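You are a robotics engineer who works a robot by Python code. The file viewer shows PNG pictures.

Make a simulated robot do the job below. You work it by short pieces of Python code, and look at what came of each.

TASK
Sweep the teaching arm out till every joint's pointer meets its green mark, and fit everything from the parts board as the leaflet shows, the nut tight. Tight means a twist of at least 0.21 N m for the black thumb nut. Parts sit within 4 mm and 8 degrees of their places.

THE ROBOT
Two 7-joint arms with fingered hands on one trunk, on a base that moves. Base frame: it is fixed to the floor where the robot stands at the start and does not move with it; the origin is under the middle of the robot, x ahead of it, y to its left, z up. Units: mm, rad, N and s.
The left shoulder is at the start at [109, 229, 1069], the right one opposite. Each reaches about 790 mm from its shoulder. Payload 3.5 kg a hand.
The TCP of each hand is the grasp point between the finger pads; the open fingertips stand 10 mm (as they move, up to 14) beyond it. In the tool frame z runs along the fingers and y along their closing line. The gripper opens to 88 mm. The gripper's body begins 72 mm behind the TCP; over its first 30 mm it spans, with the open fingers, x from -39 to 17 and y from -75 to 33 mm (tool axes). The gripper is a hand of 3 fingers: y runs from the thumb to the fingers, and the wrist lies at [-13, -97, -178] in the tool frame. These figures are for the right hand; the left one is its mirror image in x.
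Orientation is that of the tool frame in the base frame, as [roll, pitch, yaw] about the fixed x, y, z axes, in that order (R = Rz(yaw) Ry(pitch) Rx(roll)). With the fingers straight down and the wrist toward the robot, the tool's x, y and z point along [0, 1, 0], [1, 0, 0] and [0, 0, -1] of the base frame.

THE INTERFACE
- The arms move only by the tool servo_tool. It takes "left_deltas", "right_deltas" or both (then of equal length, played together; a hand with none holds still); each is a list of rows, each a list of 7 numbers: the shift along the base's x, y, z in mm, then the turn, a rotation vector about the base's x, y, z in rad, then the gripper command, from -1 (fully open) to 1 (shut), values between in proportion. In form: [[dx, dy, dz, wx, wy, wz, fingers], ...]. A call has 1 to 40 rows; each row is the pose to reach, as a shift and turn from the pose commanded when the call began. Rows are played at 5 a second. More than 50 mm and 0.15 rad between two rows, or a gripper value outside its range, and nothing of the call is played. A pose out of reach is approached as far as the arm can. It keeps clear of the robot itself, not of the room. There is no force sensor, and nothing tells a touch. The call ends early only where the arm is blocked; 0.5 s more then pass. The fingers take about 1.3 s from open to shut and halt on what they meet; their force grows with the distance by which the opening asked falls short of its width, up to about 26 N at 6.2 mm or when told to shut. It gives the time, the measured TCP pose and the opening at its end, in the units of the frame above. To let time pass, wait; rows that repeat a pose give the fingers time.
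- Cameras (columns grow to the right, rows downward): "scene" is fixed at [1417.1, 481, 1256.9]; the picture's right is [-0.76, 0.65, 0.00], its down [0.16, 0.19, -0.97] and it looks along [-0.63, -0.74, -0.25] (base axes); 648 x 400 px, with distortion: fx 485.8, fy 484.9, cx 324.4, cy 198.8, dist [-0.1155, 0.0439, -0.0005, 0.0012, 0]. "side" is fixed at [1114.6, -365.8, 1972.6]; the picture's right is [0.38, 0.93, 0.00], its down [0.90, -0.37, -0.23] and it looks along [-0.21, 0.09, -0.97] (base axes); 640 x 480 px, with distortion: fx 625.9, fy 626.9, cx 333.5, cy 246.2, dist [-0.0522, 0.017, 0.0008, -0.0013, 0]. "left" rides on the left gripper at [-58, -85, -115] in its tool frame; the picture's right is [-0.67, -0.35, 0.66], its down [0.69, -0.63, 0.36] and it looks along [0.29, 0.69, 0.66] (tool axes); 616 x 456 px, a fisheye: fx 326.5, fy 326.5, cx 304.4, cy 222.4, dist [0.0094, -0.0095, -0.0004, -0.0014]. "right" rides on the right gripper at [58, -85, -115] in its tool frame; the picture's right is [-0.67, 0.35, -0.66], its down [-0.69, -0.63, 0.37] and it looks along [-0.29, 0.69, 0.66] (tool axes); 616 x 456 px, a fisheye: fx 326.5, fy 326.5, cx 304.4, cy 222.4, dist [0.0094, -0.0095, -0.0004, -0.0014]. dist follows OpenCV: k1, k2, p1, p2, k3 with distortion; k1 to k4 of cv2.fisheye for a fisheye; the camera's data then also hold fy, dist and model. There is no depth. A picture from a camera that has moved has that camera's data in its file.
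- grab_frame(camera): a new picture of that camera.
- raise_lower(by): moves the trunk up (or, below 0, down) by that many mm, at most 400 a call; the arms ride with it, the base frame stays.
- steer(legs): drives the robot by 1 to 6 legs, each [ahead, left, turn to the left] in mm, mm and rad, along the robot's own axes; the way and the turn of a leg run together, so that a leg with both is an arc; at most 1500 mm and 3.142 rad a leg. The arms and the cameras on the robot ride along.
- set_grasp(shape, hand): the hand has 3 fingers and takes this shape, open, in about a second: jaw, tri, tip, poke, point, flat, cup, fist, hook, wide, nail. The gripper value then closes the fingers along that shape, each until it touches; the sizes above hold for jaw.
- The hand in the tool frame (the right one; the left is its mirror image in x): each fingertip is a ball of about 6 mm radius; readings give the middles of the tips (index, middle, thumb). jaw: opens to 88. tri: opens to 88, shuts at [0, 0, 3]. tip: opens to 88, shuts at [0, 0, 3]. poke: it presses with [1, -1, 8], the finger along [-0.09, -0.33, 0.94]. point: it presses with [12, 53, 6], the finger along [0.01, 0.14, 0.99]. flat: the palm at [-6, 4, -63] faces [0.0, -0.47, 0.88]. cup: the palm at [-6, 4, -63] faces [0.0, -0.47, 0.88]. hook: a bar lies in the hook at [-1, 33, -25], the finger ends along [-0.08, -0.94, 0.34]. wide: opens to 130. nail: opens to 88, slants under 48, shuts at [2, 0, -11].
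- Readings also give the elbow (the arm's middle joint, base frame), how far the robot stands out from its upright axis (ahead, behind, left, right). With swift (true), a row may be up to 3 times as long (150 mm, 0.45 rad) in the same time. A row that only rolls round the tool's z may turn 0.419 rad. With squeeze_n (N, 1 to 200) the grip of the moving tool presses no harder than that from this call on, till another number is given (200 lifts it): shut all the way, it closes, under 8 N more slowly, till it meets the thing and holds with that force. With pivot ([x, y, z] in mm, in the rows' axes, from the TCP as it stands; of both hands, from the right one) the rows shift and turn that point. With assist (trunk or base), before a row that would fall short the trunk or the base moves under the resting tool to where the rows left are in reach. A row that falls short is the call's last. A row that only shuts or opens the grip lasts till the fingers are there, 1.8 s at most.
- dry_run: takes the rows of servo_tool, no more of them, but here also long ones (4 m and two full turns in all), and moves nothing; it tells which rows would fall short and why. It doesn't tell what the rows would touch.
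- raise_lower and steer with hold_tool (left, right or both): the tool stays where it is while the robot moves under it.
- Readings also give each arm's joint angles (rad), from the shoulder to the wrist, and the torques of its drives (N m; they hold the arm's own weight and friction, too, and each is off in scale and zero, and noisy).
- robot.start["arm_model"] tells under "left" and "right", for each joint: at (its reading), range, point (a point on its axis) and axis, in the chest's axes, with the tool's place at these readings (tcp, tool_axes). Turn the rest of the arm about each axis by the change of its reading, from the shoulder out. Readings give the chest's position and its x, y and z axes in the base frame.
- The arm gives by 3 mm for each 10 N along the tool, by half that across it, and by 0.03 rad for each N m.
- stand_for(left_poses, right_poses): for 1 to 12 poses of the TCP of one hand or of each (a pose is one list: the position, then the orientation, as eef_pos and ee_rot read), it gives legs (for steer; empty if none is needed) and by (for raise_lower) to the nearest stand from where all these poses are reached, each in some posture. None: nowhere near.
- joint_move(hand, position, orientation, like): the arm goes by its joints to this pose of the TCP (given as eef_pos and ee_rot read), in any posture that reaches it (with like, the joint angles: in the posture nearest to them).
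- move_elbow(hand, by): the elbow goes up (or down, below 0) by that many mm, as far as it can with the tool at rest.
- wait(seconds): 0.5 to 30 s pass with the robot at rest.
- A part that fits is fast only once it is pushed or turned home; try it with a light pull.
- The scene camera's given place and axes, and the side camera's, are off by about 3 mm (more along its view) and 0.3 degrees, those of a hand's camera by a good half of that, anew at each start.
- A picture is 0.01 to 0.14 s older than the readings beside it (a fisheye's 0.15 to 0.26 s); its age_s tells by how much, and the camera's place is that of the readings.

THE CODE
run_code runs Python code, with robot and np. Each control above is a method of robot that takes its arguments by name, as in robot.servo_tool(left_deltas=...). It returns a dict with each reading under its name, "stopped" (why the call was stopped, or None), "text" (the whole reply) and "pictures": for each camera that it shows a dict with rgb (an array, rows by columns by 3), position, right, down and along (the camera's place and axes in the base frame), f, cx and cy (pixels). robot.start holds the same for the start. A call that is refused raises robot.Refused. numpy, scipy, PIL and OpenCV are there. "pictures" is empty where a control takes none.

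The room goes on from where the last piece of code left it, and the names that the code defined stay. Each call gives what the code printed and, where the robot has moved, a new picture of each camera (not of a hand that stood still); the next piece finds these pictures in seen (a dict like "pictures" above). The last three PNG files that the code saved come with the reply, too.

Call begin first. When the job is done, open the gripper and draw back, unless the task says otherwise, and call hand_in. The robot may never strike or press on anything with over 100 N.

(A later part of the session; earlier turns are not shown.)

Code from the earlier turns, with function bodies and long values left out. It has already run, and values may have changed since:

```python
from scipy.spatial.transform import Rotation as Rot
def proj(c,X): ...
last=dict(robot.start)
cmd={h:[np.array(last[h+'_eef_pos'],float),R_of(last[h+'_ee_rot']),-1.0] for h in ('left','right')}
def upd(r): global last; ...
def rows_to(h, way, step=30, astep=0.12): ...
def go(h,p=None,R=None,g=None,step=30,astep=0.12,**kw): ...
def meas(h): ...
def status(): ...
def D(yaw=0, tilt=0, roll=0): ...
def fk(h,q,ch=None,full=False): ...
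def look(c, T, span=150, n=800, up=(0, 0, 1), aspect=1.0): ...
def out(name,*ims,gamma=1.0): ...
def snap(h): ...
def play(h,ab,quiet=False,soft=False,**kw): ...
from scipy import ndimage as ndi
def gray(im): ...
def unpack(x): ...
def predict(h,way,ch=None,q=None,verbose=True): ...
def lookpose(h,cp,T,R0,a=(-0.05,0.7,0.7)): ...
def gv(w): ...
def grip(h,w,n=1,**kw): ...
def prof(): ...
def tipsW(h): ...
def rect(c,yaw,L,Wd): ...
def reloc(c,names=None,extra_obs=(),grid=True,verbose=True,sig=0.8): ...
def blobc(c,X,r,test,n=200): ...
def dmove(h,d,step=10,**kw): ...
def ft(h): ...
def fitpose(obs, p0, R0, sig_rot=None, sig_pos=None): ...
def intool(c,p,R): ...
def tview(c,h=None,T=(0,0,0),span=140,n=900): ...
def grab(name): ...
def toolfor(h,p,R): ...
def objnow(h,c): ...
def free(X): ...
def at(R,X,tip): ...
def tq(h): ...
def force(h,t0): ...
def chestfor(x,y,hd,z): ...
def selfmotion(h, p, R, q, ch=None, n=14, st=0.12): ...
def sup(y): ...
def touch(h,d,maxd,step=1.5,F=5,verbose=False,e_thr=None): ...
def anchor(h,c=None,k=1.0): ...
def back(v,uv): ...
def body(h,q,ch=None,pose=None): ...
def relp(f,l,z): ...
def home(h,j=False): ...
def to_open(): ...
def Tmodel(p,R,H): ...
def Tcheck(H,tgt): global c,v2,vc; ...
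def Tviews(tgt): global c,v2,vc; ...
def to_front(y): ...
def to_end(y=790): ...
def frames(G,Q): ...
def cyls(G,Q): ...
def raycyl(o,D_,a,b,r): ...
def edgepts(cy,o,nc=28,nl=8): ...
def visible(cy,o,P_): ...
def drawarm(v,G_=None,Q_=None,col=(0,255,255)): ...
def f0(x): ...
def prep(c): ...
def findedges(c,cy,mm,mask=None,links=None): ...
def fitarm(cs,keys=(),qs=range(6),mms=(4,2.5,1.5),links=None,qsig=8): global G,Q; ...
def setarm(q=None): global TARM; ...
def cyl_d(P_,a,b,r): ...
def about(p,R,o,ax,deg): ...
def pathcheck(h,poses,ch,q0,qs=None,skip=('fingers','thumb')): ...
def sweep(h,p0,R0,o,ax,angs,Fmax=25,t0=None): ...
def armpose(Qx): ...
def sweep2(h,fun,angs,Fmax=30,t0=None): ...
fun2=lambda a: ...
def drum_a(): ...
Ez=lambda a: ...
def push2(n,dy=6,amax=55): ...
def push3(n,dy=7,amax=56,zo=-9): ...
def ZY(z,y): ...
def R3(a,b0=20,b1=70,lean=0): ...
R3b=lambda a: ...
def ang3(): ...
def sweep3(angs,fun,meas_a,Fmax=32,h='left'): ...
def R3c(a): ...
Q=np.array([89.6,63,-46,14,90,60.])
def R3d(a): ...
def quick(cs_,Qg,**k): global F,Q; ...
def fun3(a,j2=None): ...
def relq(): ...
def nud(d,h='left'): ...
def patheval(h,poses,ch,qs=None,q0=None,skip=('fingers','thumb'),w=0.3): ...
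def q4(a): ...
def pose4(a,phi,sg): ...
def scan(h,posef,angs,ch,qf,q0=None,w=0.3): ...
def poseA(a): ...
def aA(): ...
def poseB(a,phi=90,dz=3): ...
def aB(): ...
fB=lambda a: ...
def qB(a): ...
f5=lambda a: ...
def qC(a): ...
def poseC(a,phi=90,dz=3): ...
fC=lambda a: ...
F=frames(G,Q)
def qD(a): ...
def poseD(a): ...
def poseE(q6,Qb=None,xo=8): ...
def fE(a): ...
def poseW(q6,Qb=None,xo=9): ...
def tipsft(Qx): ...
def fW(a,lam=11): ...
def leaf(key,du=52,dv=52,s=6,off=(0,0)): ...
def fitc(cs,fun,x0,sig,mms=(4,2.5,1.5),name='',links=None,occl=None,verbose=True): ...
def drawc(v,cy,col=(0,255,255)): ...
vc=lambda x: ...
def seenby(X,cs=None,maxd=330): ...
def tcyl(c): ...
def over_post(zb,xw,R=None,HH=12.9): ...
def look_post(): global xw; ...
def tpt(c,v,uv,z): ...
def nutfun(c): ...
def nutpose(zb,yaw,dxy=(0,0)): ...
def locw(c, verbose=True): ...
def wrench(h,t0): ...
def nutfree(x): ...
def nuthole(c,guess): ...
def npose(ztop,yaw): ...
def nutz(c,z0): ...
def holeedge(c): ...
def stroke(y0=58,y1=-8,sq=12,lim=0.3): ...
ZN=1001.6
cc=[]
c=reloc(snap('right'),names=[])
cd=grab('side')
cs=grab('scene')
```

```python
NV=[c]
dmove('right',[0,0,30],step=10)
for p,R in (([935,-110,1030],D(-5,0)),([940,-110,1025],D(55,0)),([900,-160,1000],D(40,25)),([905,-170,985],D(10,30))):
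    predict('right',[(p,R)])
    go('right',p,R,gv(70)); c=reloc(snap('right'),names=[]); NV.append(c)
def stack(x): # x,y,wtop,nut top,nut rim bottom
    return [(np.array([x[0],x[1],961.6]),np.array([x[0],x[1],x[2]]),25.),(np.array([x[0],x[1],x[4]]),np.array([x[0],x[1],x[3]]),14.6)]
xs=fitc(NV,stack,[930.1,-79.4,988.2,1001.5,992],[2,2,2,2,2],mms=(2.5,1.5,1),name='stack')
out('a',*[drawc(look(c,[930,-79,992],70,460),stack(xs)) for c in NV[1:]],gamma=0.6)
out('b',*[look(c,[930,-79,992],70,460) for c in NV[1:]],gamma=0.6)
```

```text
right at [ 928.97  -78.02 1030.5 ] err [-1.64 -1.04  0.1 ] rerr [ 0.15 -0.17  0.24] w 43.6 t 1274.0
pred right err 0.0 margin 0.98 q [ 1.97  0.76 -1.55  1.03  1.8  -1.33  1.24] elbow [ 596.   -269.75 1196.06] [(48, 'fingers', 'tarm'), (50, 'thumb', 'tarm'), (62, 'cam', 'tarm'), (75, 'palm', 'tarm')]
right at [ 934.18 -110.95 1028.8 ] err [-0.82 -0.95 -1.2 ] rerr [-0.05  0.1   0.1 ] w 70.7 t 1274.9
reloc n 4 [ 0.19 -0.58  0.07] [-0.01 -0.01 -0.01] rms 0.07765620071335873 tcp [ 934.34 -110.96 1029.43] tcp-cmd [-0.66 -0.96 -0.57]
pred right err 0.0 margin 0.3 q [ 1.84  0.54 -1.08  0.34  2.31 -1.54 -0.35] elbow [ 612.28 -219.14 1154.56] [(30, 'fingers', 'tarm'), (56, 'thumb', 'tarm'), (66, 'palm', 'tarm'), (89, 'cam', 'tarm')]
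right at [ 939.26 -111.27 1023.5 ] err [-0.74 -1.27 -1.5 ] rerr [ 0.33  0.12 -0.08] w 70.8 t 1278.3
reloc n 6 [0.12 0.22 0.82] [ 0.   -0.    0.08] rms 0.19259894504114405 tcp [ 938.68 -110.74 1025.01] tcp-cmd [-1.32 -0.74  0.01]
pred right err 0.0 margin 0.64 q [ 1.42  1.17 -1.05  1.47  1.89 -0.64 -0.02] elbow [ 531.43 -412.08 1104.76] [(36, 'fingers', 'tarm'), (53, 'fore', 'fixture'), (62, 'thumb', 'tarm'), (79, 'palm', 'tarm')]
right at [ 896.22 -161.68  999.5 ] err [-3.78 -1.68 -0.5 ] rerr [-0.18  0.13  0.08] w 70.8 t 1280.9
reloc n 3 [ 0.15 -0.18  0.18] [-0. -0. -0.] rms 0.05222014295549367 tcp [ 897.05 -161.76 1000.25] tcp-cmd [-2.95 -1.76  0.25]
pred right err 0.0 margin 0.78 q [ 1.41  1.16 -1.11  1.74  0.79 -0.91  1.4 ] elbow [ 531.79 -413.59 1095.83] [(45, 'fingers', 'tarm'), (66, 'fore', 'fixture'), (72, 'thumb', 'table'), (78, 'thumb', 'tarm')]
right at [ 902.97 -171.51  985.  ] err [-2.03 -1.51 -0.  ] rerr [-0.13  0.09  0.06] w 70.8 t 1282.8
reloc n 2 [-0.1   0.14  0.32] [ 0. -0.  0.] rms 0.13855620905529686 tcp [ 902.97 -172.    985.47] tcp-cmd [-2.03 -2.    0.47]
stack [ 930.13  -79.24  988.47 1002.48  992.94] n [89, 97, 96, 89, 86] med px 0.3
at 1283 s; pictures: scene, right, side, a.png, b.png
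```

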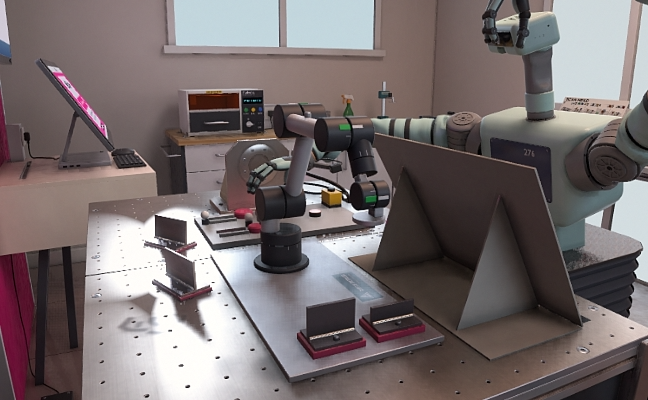

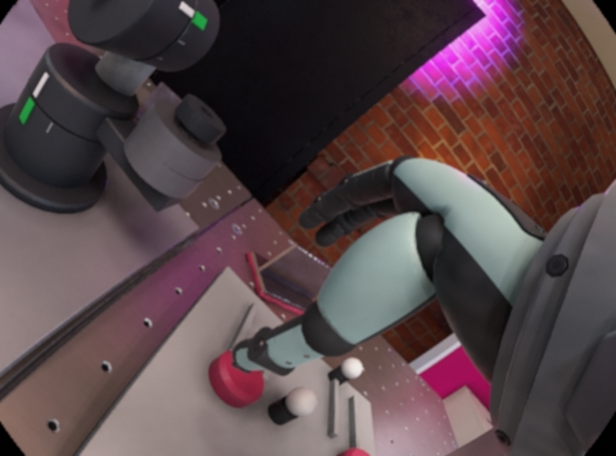

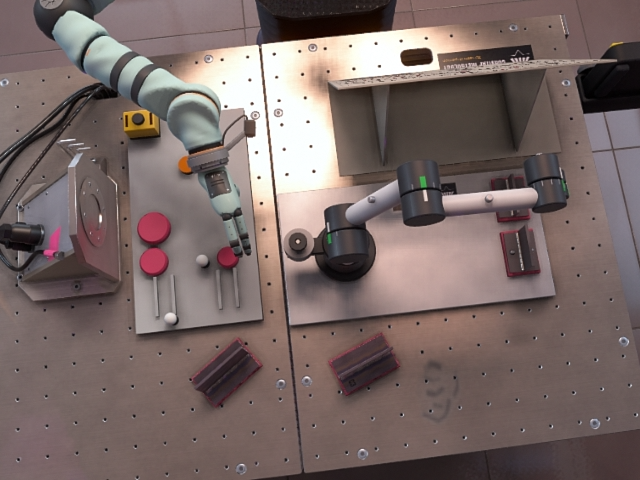

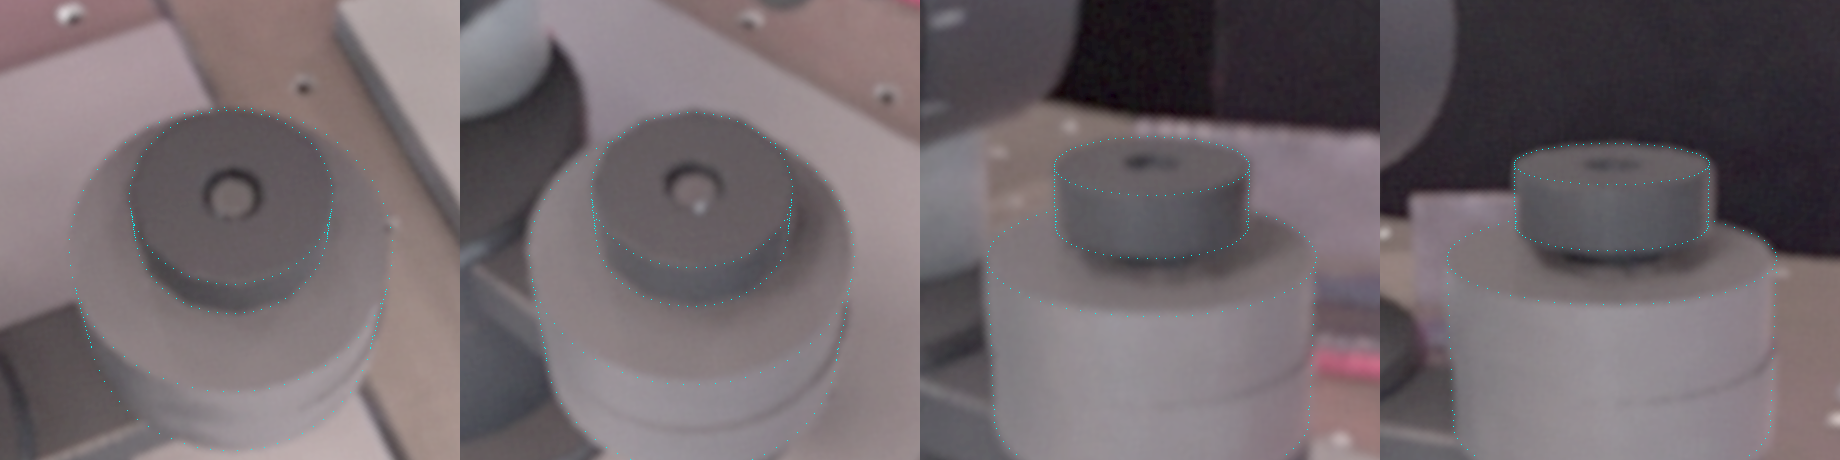

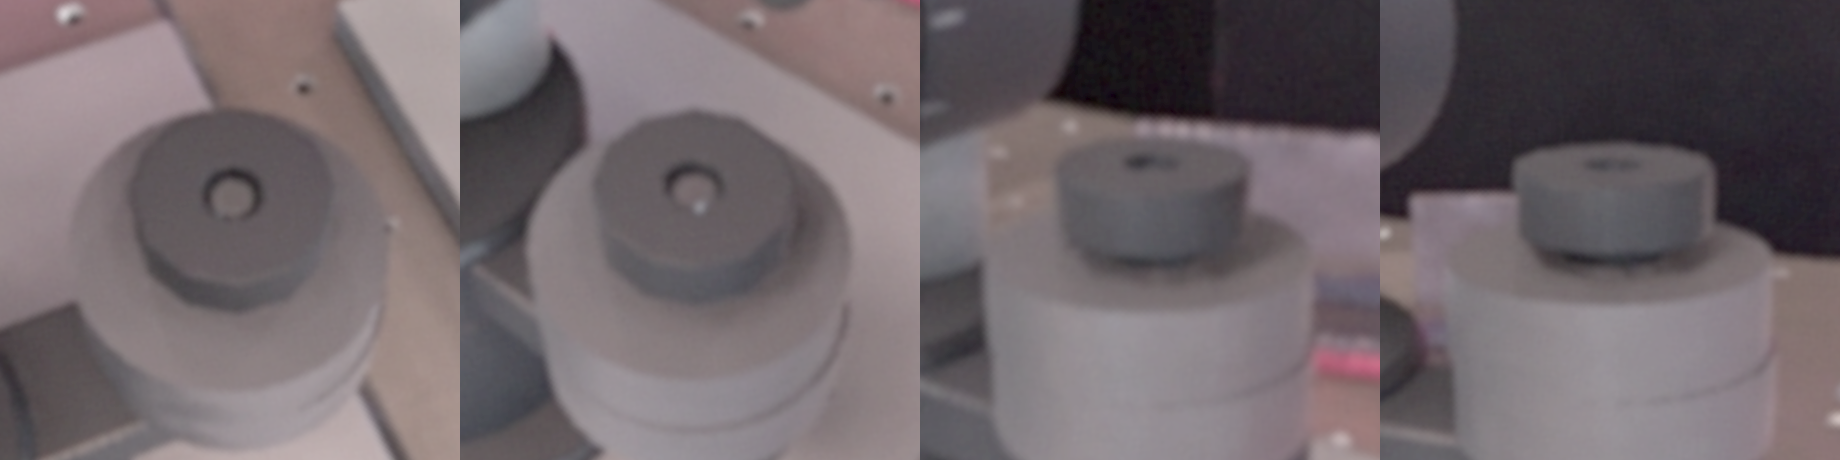

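```python
p,R=np.array([905,-160,962.]),D(12,42)
predict('right',[(p,R)])
go('right',p,R); c=snap('right'); print(c['position']); NV.append(c)
p,R=np.array([935,-150,958.]),D(25,42)
predict('right',[(p,R)])
go('right',p,R); c2=snap('right'); print(c2['position']); NV.append(c2)
out('a',look(c,[930,-79,992],50,800),look(c2,[930,-79,992],50,800),gamma=0.6)
```

```text
pred right err 0.0 margin 0.74 q [ 1.15  1.08 -0.94  1.78  0.31 -0.82  1.55] elbow [ 518.89 -416.51 1033.83] [(42, 'thumb', 'table'), (43, 'fingers', 'tarm'), (68, 'thumb', 'tarm'), (77, 'fore', 'fixture')]
right at [ 902.98 -162.04  961.6 ] err [-2.02 -2.04 -0.4 ] rerr [-0.03 -0.16  0.06] w 70.8 t 1284.1
[ 753.06 -135.55  988.06]
pred right err 0.0 margin 0.84 q [ 1.26  1.08 -1.08  1.54  0.33 -0.34  1.31] elbow [ 533.44 -406.84 1053.76] [(33, 'fingers', 'tarm'), (38, 'thumb', 'table'), (54, 'fore', 'fixture'), (55, 'thumb', 'tarm')]
right at [ 933.25 -151.14  957.6 ] err [-1.75 -1.14 -0.4 ] rerr [-0.37 -0.02  0.13] w 70.8 t 1285.4
[ 781.1  -158.77  983.77]
at 1286 s; pictures: scene, right, side, a.png
```

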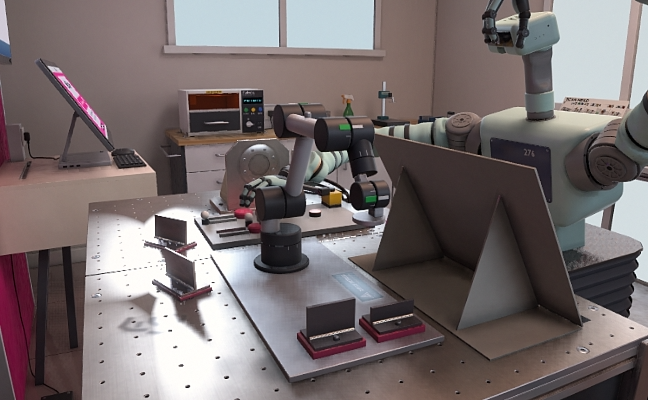

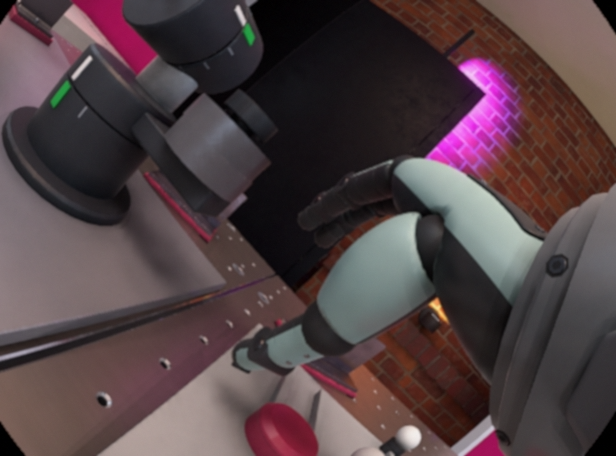

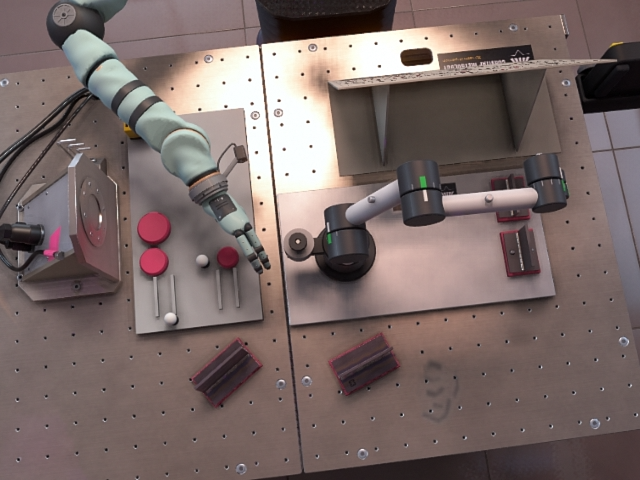

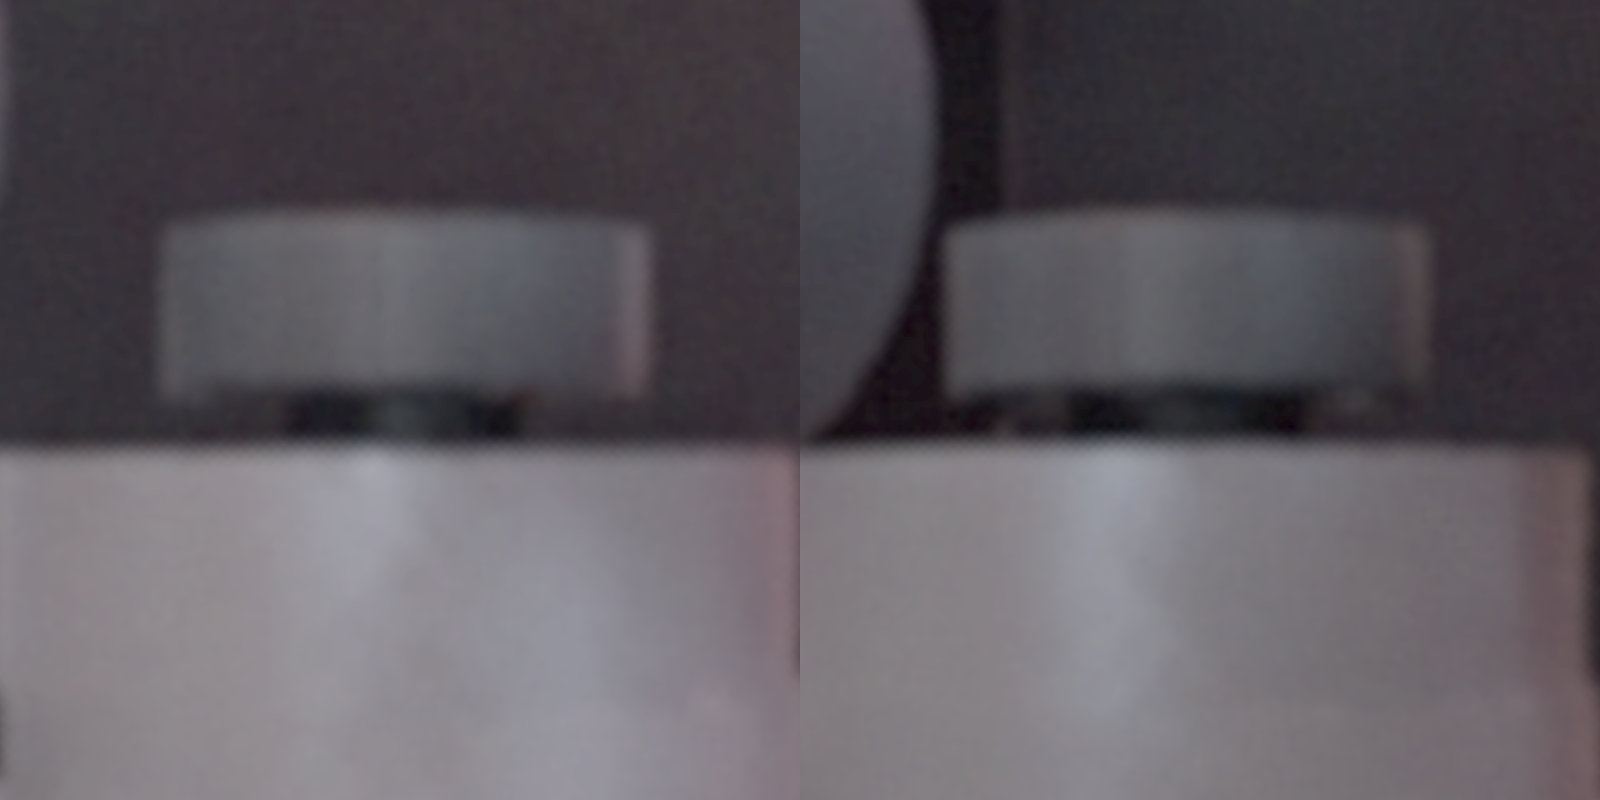

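```python
def wr(h,dt,q,ref=None):
    p,R,pts,axs=fk(h,q,full=True); o=p if ref is None else ref; J=np.c_[np.cross(axs,o-pts)/1000,axs]
    w=1/np.array([.8,.6,.4,.4,.12,.12,.03])
    A=np.vstack([J*w[:,None],np.diag([1/20,1/20,1/20,1/0.15,1/0.15,1/1.])]); return np.linalg.lstsq(A,np.r_[dt*w,np.zeros(6)],rcond=None)[0]
qq=[1.97,0.698,-1.606,1.087,1.749,-1.316,1.414]; pp_=fk('right',qq)[0]
print('last stroke',wr('right',np.array([12.56,12.43,1.04,-4.38,-1.31,-3.01,-0.42])-[16,4.61,5.03,-1.82,-0.23,0.03,-0.06],qq,pp_+[0,-8,0]).round(2))
ZN=1002.0; AX=np.array([931.3,-79.0])
go('right',[915,-150,1020],D(25,15),gv(46))
go('right',npose(1035,35)[0],D(35,0)); c=reloc(snap('right'),names=[]); anchor('right',c,0.8)
AX=np.array([930.1,-79.3])
go('right',*npose(ZN,35),step=10)
c=reloc(snap('right'),names=[]); anchor('right',c,0.7); go('right',*npose(ZN,35))
base_=[]
for y in (31,23,15,7):
    go('right',*npose(ZN,y),quiet=True); base_.append(tq('right'))
print(np.array(base_))
go('right',*npose(ZN,35))
out('a',look(snap('right'),[930,-79,1000],70,700),gamma=0.6)
```

```text
last stroke [ -6.38 -15.02   0.21  -0.    -0.02  -0.13]
right at [ 913.17 -149.99 1019.9 ] err [-1.83  0.01 -0.1 ] rerr [ 0.2  -0.15  0.36] w 45.1 t 1287.5
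right at [ 929.84  -78.18 1032.5 ] err [ 0.05 -0.81 -1.3 ] rerr [ 0.07  0.01 -0.07] w 45.6 t 1289.3
reloc n 6 [ 0.07 -0.24  0.5 ] [-0.01 -0.03 -0.03] rms 0.20923983491413148 tcp [ 930.29  -77.87 1032.64] tcp-cmd [ 0.5  -0.5  -1.16]
right at [ 925.65  -78.44 1000.4 ] err [-2.94 -0.77 -0.4 ] rerr [ 0.07  0.01 -0.07] w 45.6 t 1291.3
reloc n 5 [ 0.37 -0.11  0.37] [-0.02 -0.02 -0.01] rms 0.19258745409767775 tcp [ 926.52  -78.76 1001.29] tcp-cmd [-2.07 -1.09  0.49]
right at [ 927.39  -77.22 1000.6 ] err [-1.21  0.45 -0.2 ] rerr [-0.1   0.04 -0.07] w 45.6 t 1292.4
[[16.    3.73  4.67 -2.37  0.07  0.18 -0.01]
 [15.39  4.42  4.75 -2.83  0.06  0.18 -0.06]
 [15.95  3.69  4.04 -3.34 -0.06  0.13 -0.04]
 [14.78  4.    4.23 -3.37 -0.18  0.22 -0.01]]
right at [929.89 -77.23 999.6 ] err [ 1.29  0.44 -1.2 ] rerr [0.19 0.02 0.21] w 45.6 t 1297.2
at 1298 s; pictures: scene, right, side, a.png
```

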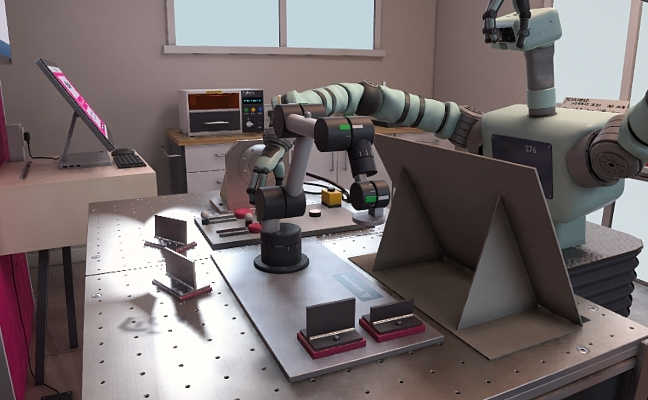

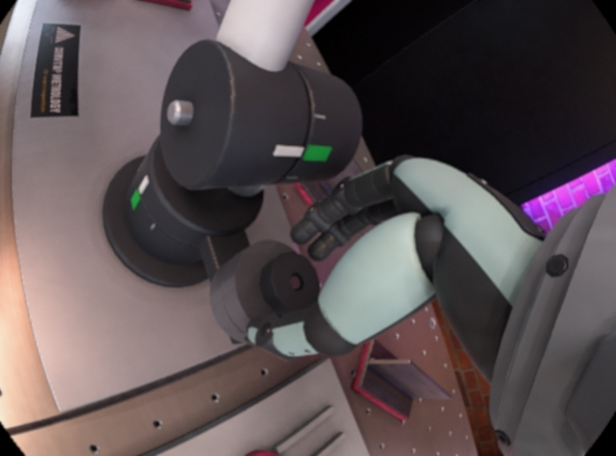

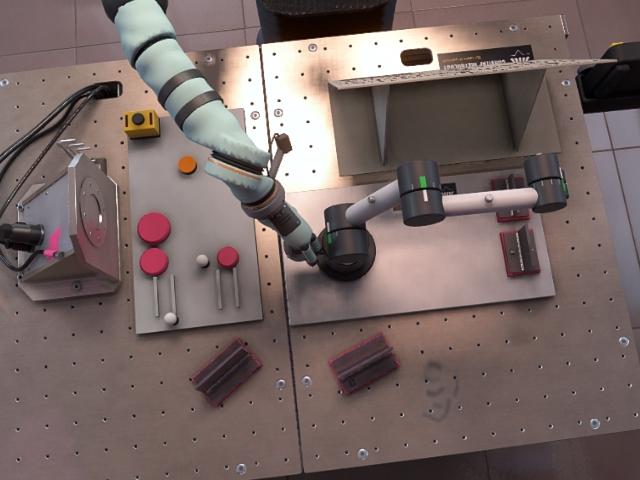

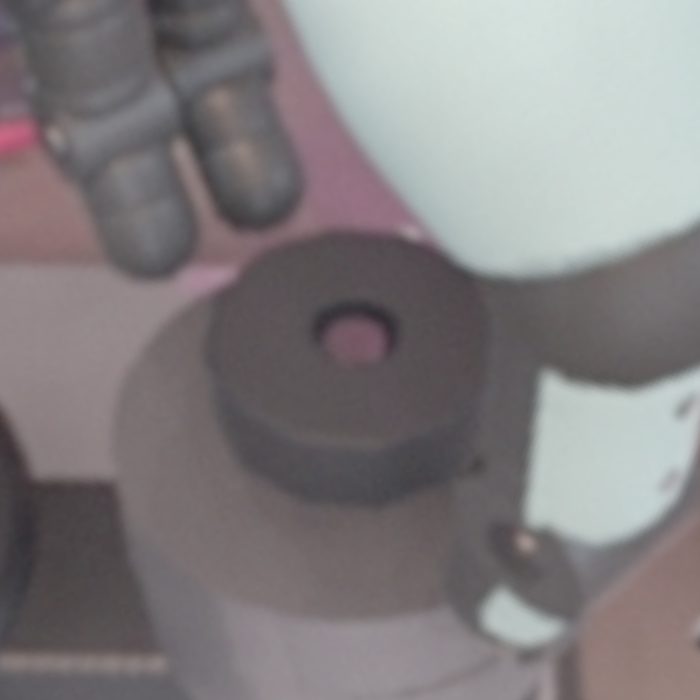

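```python
def nutang(c,z=991.6,plot=False):
    o=c['position']; az=np.arctan2(o[1]+79.3,o[0]-930.1); th=az+np.radians(np.arange(-75,12,1.5))
    rs_=np.arange(12,18,0.1); X=np.array([930.1,-79.3,z])+rs_[None,:,None]*np.stack([np.cos(th),np.sin(th),0*th],1)[:,None,:]
    uv=proj(c,X.reshape(-1,3)); g=ndi.map_coordinates(ndi.gaussian_filter(gray(c['rgb']).astype(float),0.5),[uv[:,1],uv[:,0]],order=3).reshape(len(th),-1)
    d=np.clip(np.diff(ndi.gaussian_filter(g,(0.7,2)),axis=1),0,None)**3; r=(d*rs_[:-1]).sum(1)/d.sum(1)
    A=np.c_[np.ones(len(th)),np.cos(th),np.sin(th),np.cos(12*th),np.sin(12*th)]; k=np.linalg.lstsq(A,r,rcond=None)[0]
    return round(float(np.degrees(np.arctan2(k[4],k[3]))/12%30),1),round(float(np.hypot(k[3],k[4])),2)
print([nutang(c) for c in NV[:3]],nutang(reloc(grab('right'),names=[],verbose=False)))
b0=np.mean(base_,0)
def twist():
    q=last['right_joint angles']; y=np.degrees(np.arctan2(cmd['right'][1][1,1],cmd['right'][1][0,1]))
    b=np.array([np.polyval(np.polyfit([31,23,15,7],np.array(base_)[:,j],1),y) if j<6 else b0[6] for j in range(7)])
    pf=fk('right',q)[0]; return wr('right',tq('right')-b,q,pf+(np.array([930.1,-79.3,997])-meas('right')[0]))
grip('right',10,2,squeeze_n=26); ft('right'); print(twist().round(2))
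cc=[]
for y in (31,27,23,19,15,11,7):
    go('right',*npose(ZN,y),quiet=True); c=reloc(snap('right'),names=[],verbose=False); cc.append(c); w_=twist()
    print(y,'nut',nutang(c),'W',w_.round(2),'t7',tq('right')[6],'err',(meas('right')[0]-cmd['right'][0]).round(1),np.array(last['right_fingertips'])[:,0],last['right_grip_width'])
    if abs(w_[5])>0.42: break
out('a',*[look(c,[930,-79,1000],60,300) for c in cc],gamma=0.6)
```

```text
[(8.0, 0.24), (9.8, 0.19), (7.4, 0.15)] (10.7, 0.16)
right at [927.36 -74.94 999.9 ] err [-1.23  2.73 -0.9 ] rerr [0.11 0.04 0.44] w 17.5 t 1299.2
right tips [[0.8, 15.2, 3.4], [-9.1, 16.1, 3.3], [-0.5, -17.4, 1.7]] w 17.5 tq [15.84, 6.4, 4.36, -3.93, -0.49, 0.09, -0.09]
[ 2.22 -3.25  0.93  0.02  0.   -0.07]
31 nut (4.8, 0.37) W [ 4.21 -4.89  0.94 -0.05 -0.04 -0.21] t7 -0.09 err [-1.2  3.  -0.8] [ 2.2 -8.7 -0.3] 17.4
27 nut (4.5, 0.31) W [ 2.24 -7.11  1.83 -0.02 -0.06 -0.24] t7 -0.09 err [-1.3  2.6 -1.1] [ 2.2 -8.7 -2.9] 17.1
23 nut (3.0, 0.17) W [ 1.66 -8.05  1.62  0.02 -0.04 -0.2 ] t7 -0.12 err [-2.   4.7 -0.7] [ 2.2 -9.  -4.6] 16.7
19 nut (10.7, 0.16) W [-0.06 -8.06  1.77  0.01 -0.05 -0.29] t7 -0.04 err [-1.2  4.9 -1.6] [  2.4 -10.1  -5.2] 16.5
15 nut (10.6, 0.15) W [ 1.01 -5.38  2.09  0.01 -0.05 -0.4 ] t7 0.12 err [-1.   4.2  0.4] [  3.6 -10.1  -3.5] 16.5
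11 nut (12.4, 0.22) W [-0.6  -3.31  0.57 -0.04 -0.04 -0.46] t7 0.21 err [-0.7  3.3 -0.5] [ 7.3 -9.1 -1.9] 15.7
at 1306 s; pictures: scene, right, side, a.png
```

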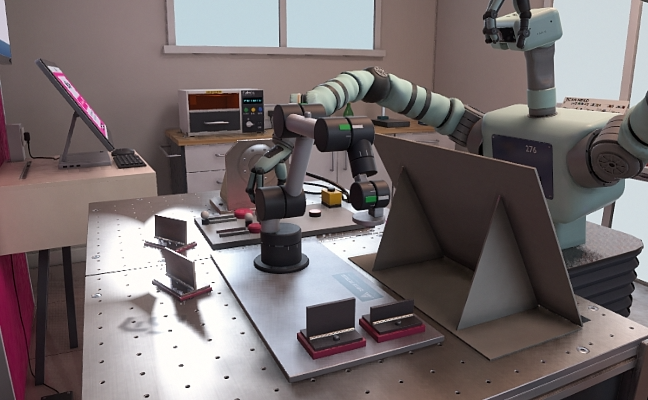

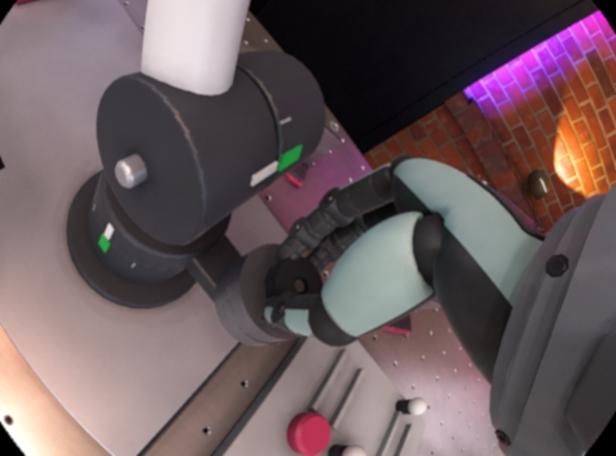

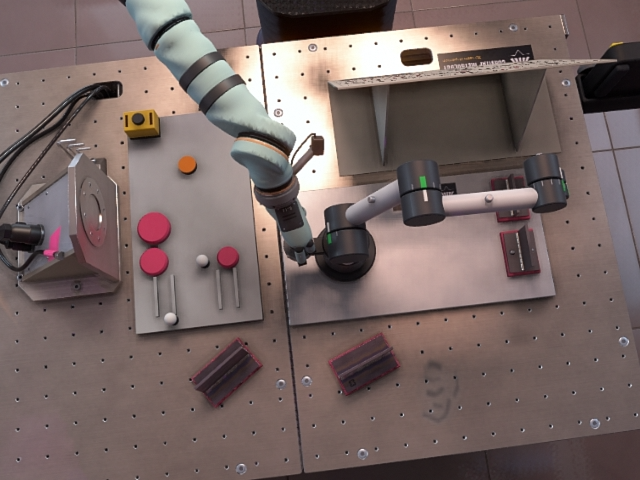

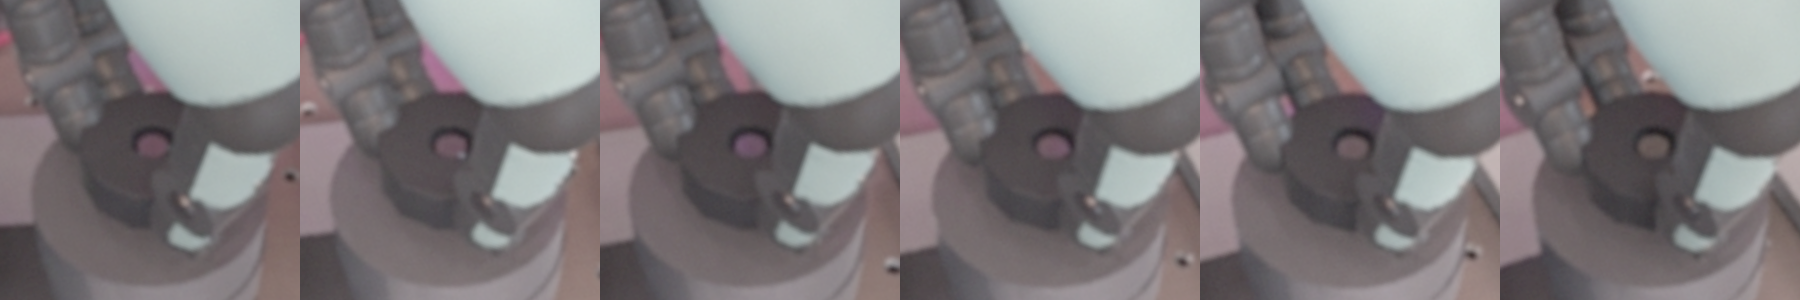

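```python
Ws=[]
for i in range(5):
    upd(robot.wait(seconds=0.5)); Ws.append(twist()); 
print(np.array(Ws).round(2), tq('right'))
go('right',*npose(ZN,8),quiet=True); print(twist().round(2),tq('right'))
go('right',*npose(ZN,16),quiet=True)
grip('right',46,2); print(twist().round(2),tq('right'))
go('right',*npose(ZN,35),quiet=True)
c=reloc(snap('right'),names=[]); print(nutang(c))
dmove('right',[0,0,30],step=10); dmove('right',[0,-30,20],step=20)
c2=reloc(snap('right'),names=[]); print(nutang(c2)); cd=grab('side'); cs=grab('scene'); cl=grab('left')
quick([cd,cs,c2,cl],np.r_[Q[:5],-30.8]); print(relq())
out('a',look(c,[930,-79,1000],70,600),look(c2,[930,-79,1000],70,600),look(cs,F['C6'],100,600),gamma=0.7)
```

```text
[[ -1.15  -3.4    1.13   0.04  -0.    -0.3 ]
 [ -1.59  -5.54   1.48  -0.01  -0.03  -0.43]
 [-15.02  -9.42   3.46   0.05  -0.03   0.02]
 [-13.15  -9.3    2.81   0.08  -0.02   0.07]
 [-10.76  -8.65   0.49   0.02   0.02   0.03]] [12.79  7.    1.49 -2.45 -0.14 -2.03 -0.32]
[-12.59 -10.25  -9.01  -0.01  -0.01   0.1 ] [ 6.58  5.64 -1.33  0.34  0.03 -3.01 -0.52]
right at [ 929.09  -76.63 1000.7 ] err [-0.12  0.64 -0.1 ] rerr [0.03 0.1  0.36] w 48.2 t 1311.8
[ 0.19 -0.06  0.08  0.03  0.03  0.12] [15.22  3.82  4.42 -3.37 -0.02  0.18 -0.11]
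reloc n 4 [0.17 0.41 0.01] [ 0.01 -0.01 -0.04] rms 0.1357689156493752 tcp [ 928.43  -76.92 1000.9 ] tcp-cmd [-0.16  0.75  0.1 ]
(26.7, 0.2)
right at [ 928.81  -77.85 1030.2 ] err [ 0.22 -0.18 -0.6 ] rerr [ 0.04  0.35 -0.07] w 48.4 t 1314.2
right at [ 930.11 -107.22 1050.9 ] err [1.51 0.45 0.1 ] rerr [ 0.04  0.35 -0.07] w 48.4 t 1315.2
reloc n 8 [-0.48 -0.27  0.67] [-0.02 -0.   -0.04] rms 0.27386543159225274 tcp [ 929.51 -108.   1051.34] tcp-cmd [ 0.91 -0.33  0.54]
(29.7, 0.12)
Q [ 89.6   59.59  -1.41 -61.32  -0.41 -29.78] n [460, 678, 176, 527] med res px 0.37
[ 89.6  59.6 -61.  -59.9  -0.4 -29.8]
at 1316 s; pictures: scene, right, side, a.png
```

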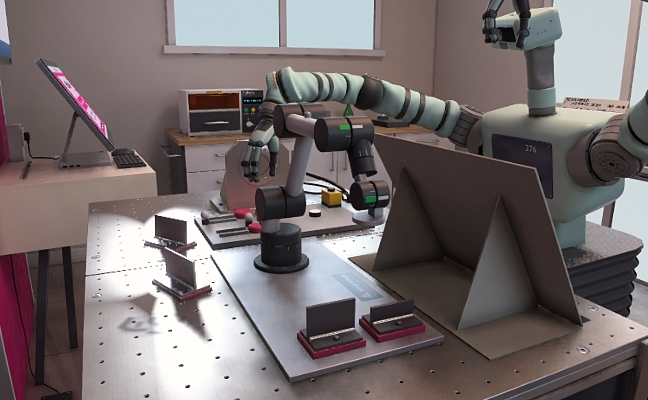

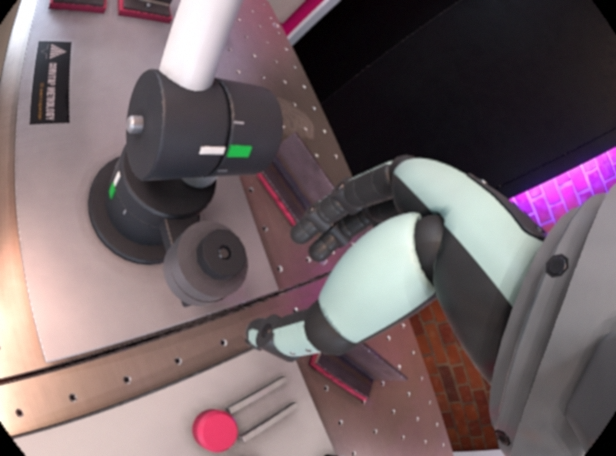

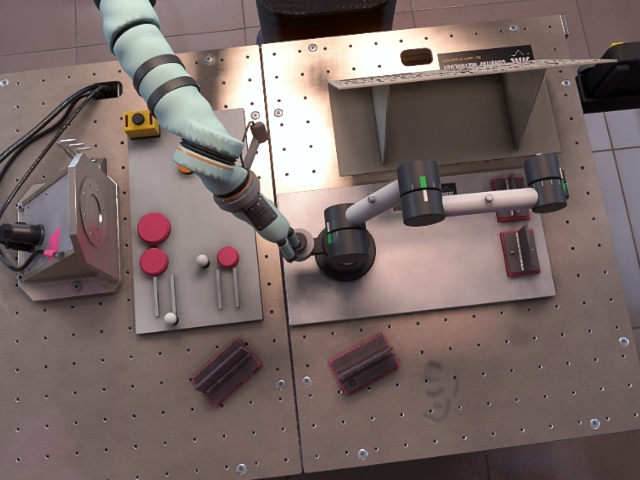

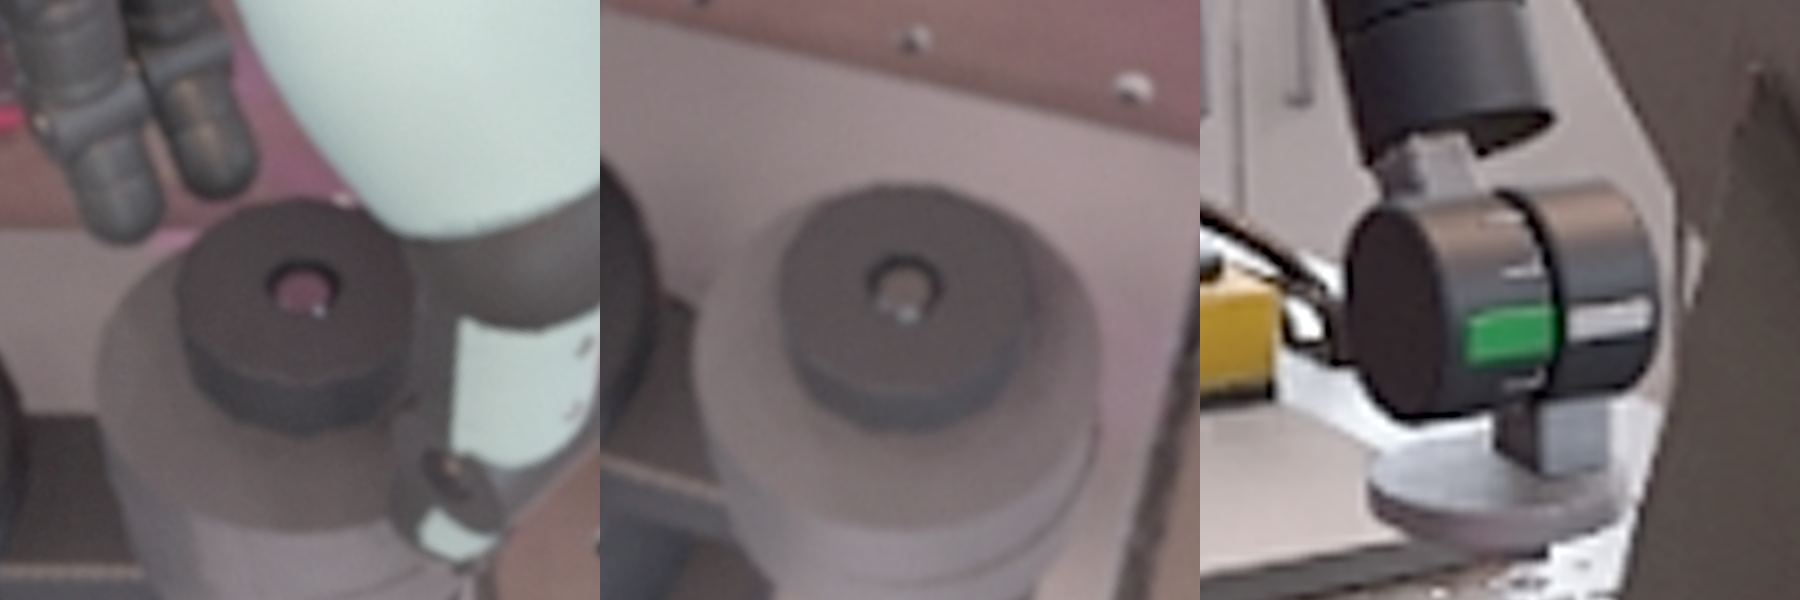

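```python
def nutang2():
    c=reloc(snap('right'),names=[],verbose=False); return nutang(c),c
def tighten(sq,ys):
    go('right',*npose(ZN,35),quiet=True)
    grip('right',10,1,squeeze_n=sq,quiet=True); L_=[]
    for y in ys:
        go('right',*npose(ZN,y),quiet=True); w_=twist(); L_.append((y,round(float(w_[5]),2),float(tq('right')[6]),round(float(np.linalg.norm(w_[:2])))))
    print(L_,np.array(last['right_fingertips'])[:,0],last['right_grip_width'])
    grip('right',46,2,quiet=True); go('right',*npose(ZN,35),quiet=True)
    a,c=nutang2(); print('   nut angle',a); return c
go('right',npose(1030,35)[0],D(35,0)); go('right',*npose(ZN,35),step=10)
c=reloc(snap('right'),names=[]); anchor('right',c,0.7); print(nutang(c))
cc=[c]+[tighten(18,(29,23,17,11)) for i in range(2)]
out('a',*[look(c,[930,-79,1000],60,500) for c in cc],gamma=0.6)
```

```text
right at [ 930.15  -77.78 1029.2 ] err [ 1.55 -0.11  0.4 ] rerr [-0.06  0.28 -0.07] w 48.4 t 1316.6
right at [928.84 -77.22 999.6 ] err [ 0.25  0.45 -1.2 ] rerr [-0.06  0.28 -0.07] w 48.4 t 1317.6
reloc n 4 [ 0.67 -0.29  0.16] [-0.   -0.   -0.01] rms 0.1662986490653245 tcp [ 929.4   -77.48 1000.73] tcp-cmd [ 0.81  0.19 -0.07]
(27.6, 0.18)
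[(29, -0.06, -0.08, 3), (23, -0.13, -0.01, 3), (17, -0.1, -0.06, 4), (11, -0.3, 0.05, 5)] [ 5.8 -9.2 -2.1] 19.8
   nut angle (28.3, 0.21)
[(29, -0.07, -0.08, 3), (23, -0.06, -0.08, 3), (17, -0.24, 0.02, 4), (11, -0.32, 0.02, 6)] [ 5.7 -9.2 -3.6] 20.8
   nut angle (27.6, 0.16)
at 1334 s; pictures: scene, right, side, a.png
```

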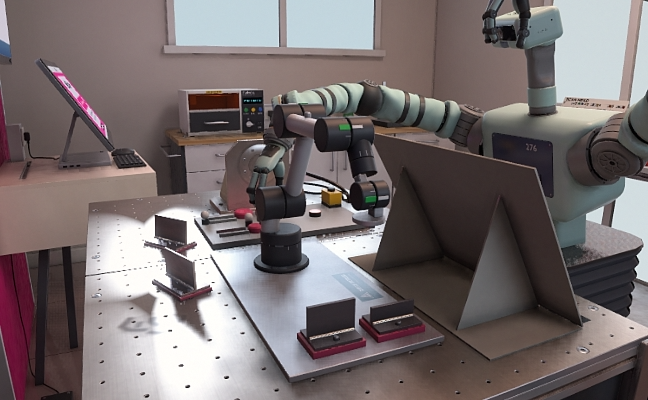

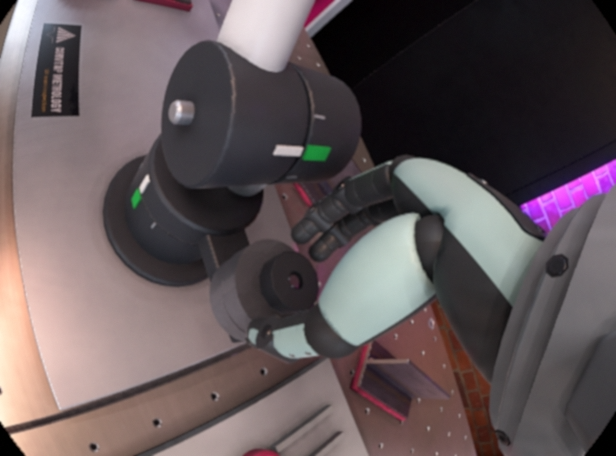

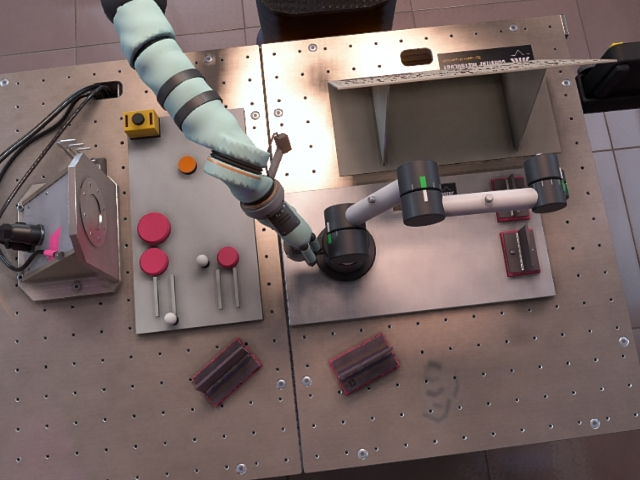

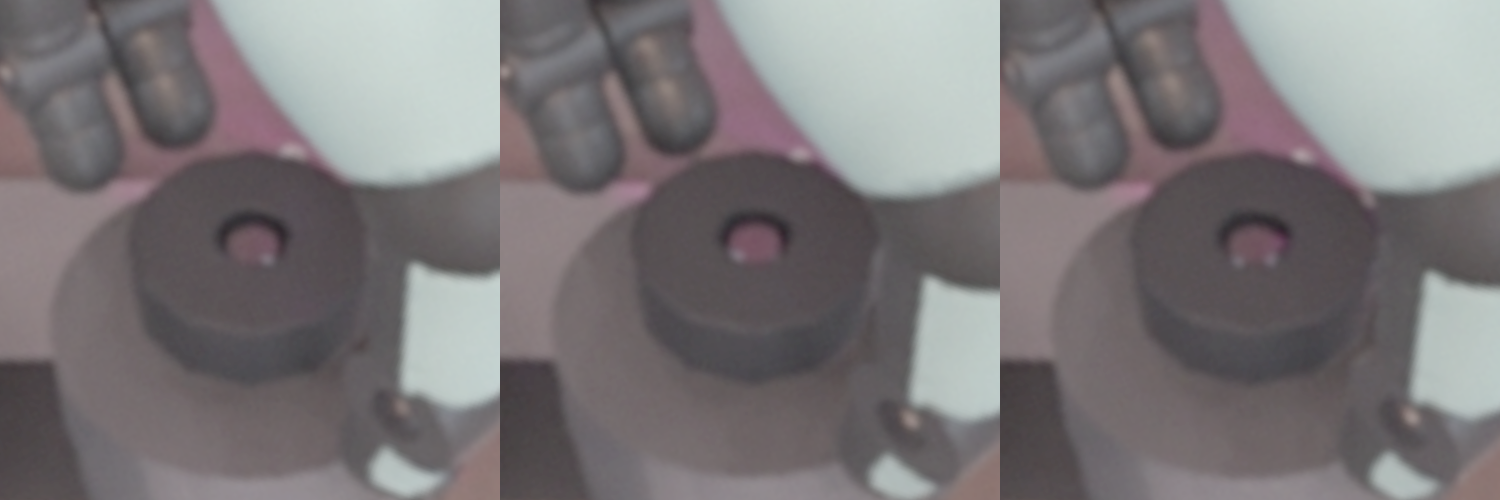

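```python
cc=[tighten(25,(27,20,14,9,4)) for i in range(2)]
out('a',*[look(c,[930,-79,1000],60,500) for c in cc],gamma=0.6)
```

```text
[(27, -0.08, -0.13, 5), (20, -0.22, -0.02, 5), (14, -0.19, -0.11, 8), (9, -0.27, -0.04, 9), (4, -0.41, 0.0, 10)] [ 3.9 -8.6 -4.8] 19.9
   nut angle (29.0, 0.22)
[(27, -0.06, -0.21, 7), (20, -0.11, -0.2, 8), (14, -0.21, -0.11, 7), (9, -0.28, -0.01, 6), (4, -0.31, -0.02, 8)] [ 5.3 -9.  -4.5] 19.1
   nut angle (26.2, 0.16)
at 1352 s; pictures: scene, side, a.png
```

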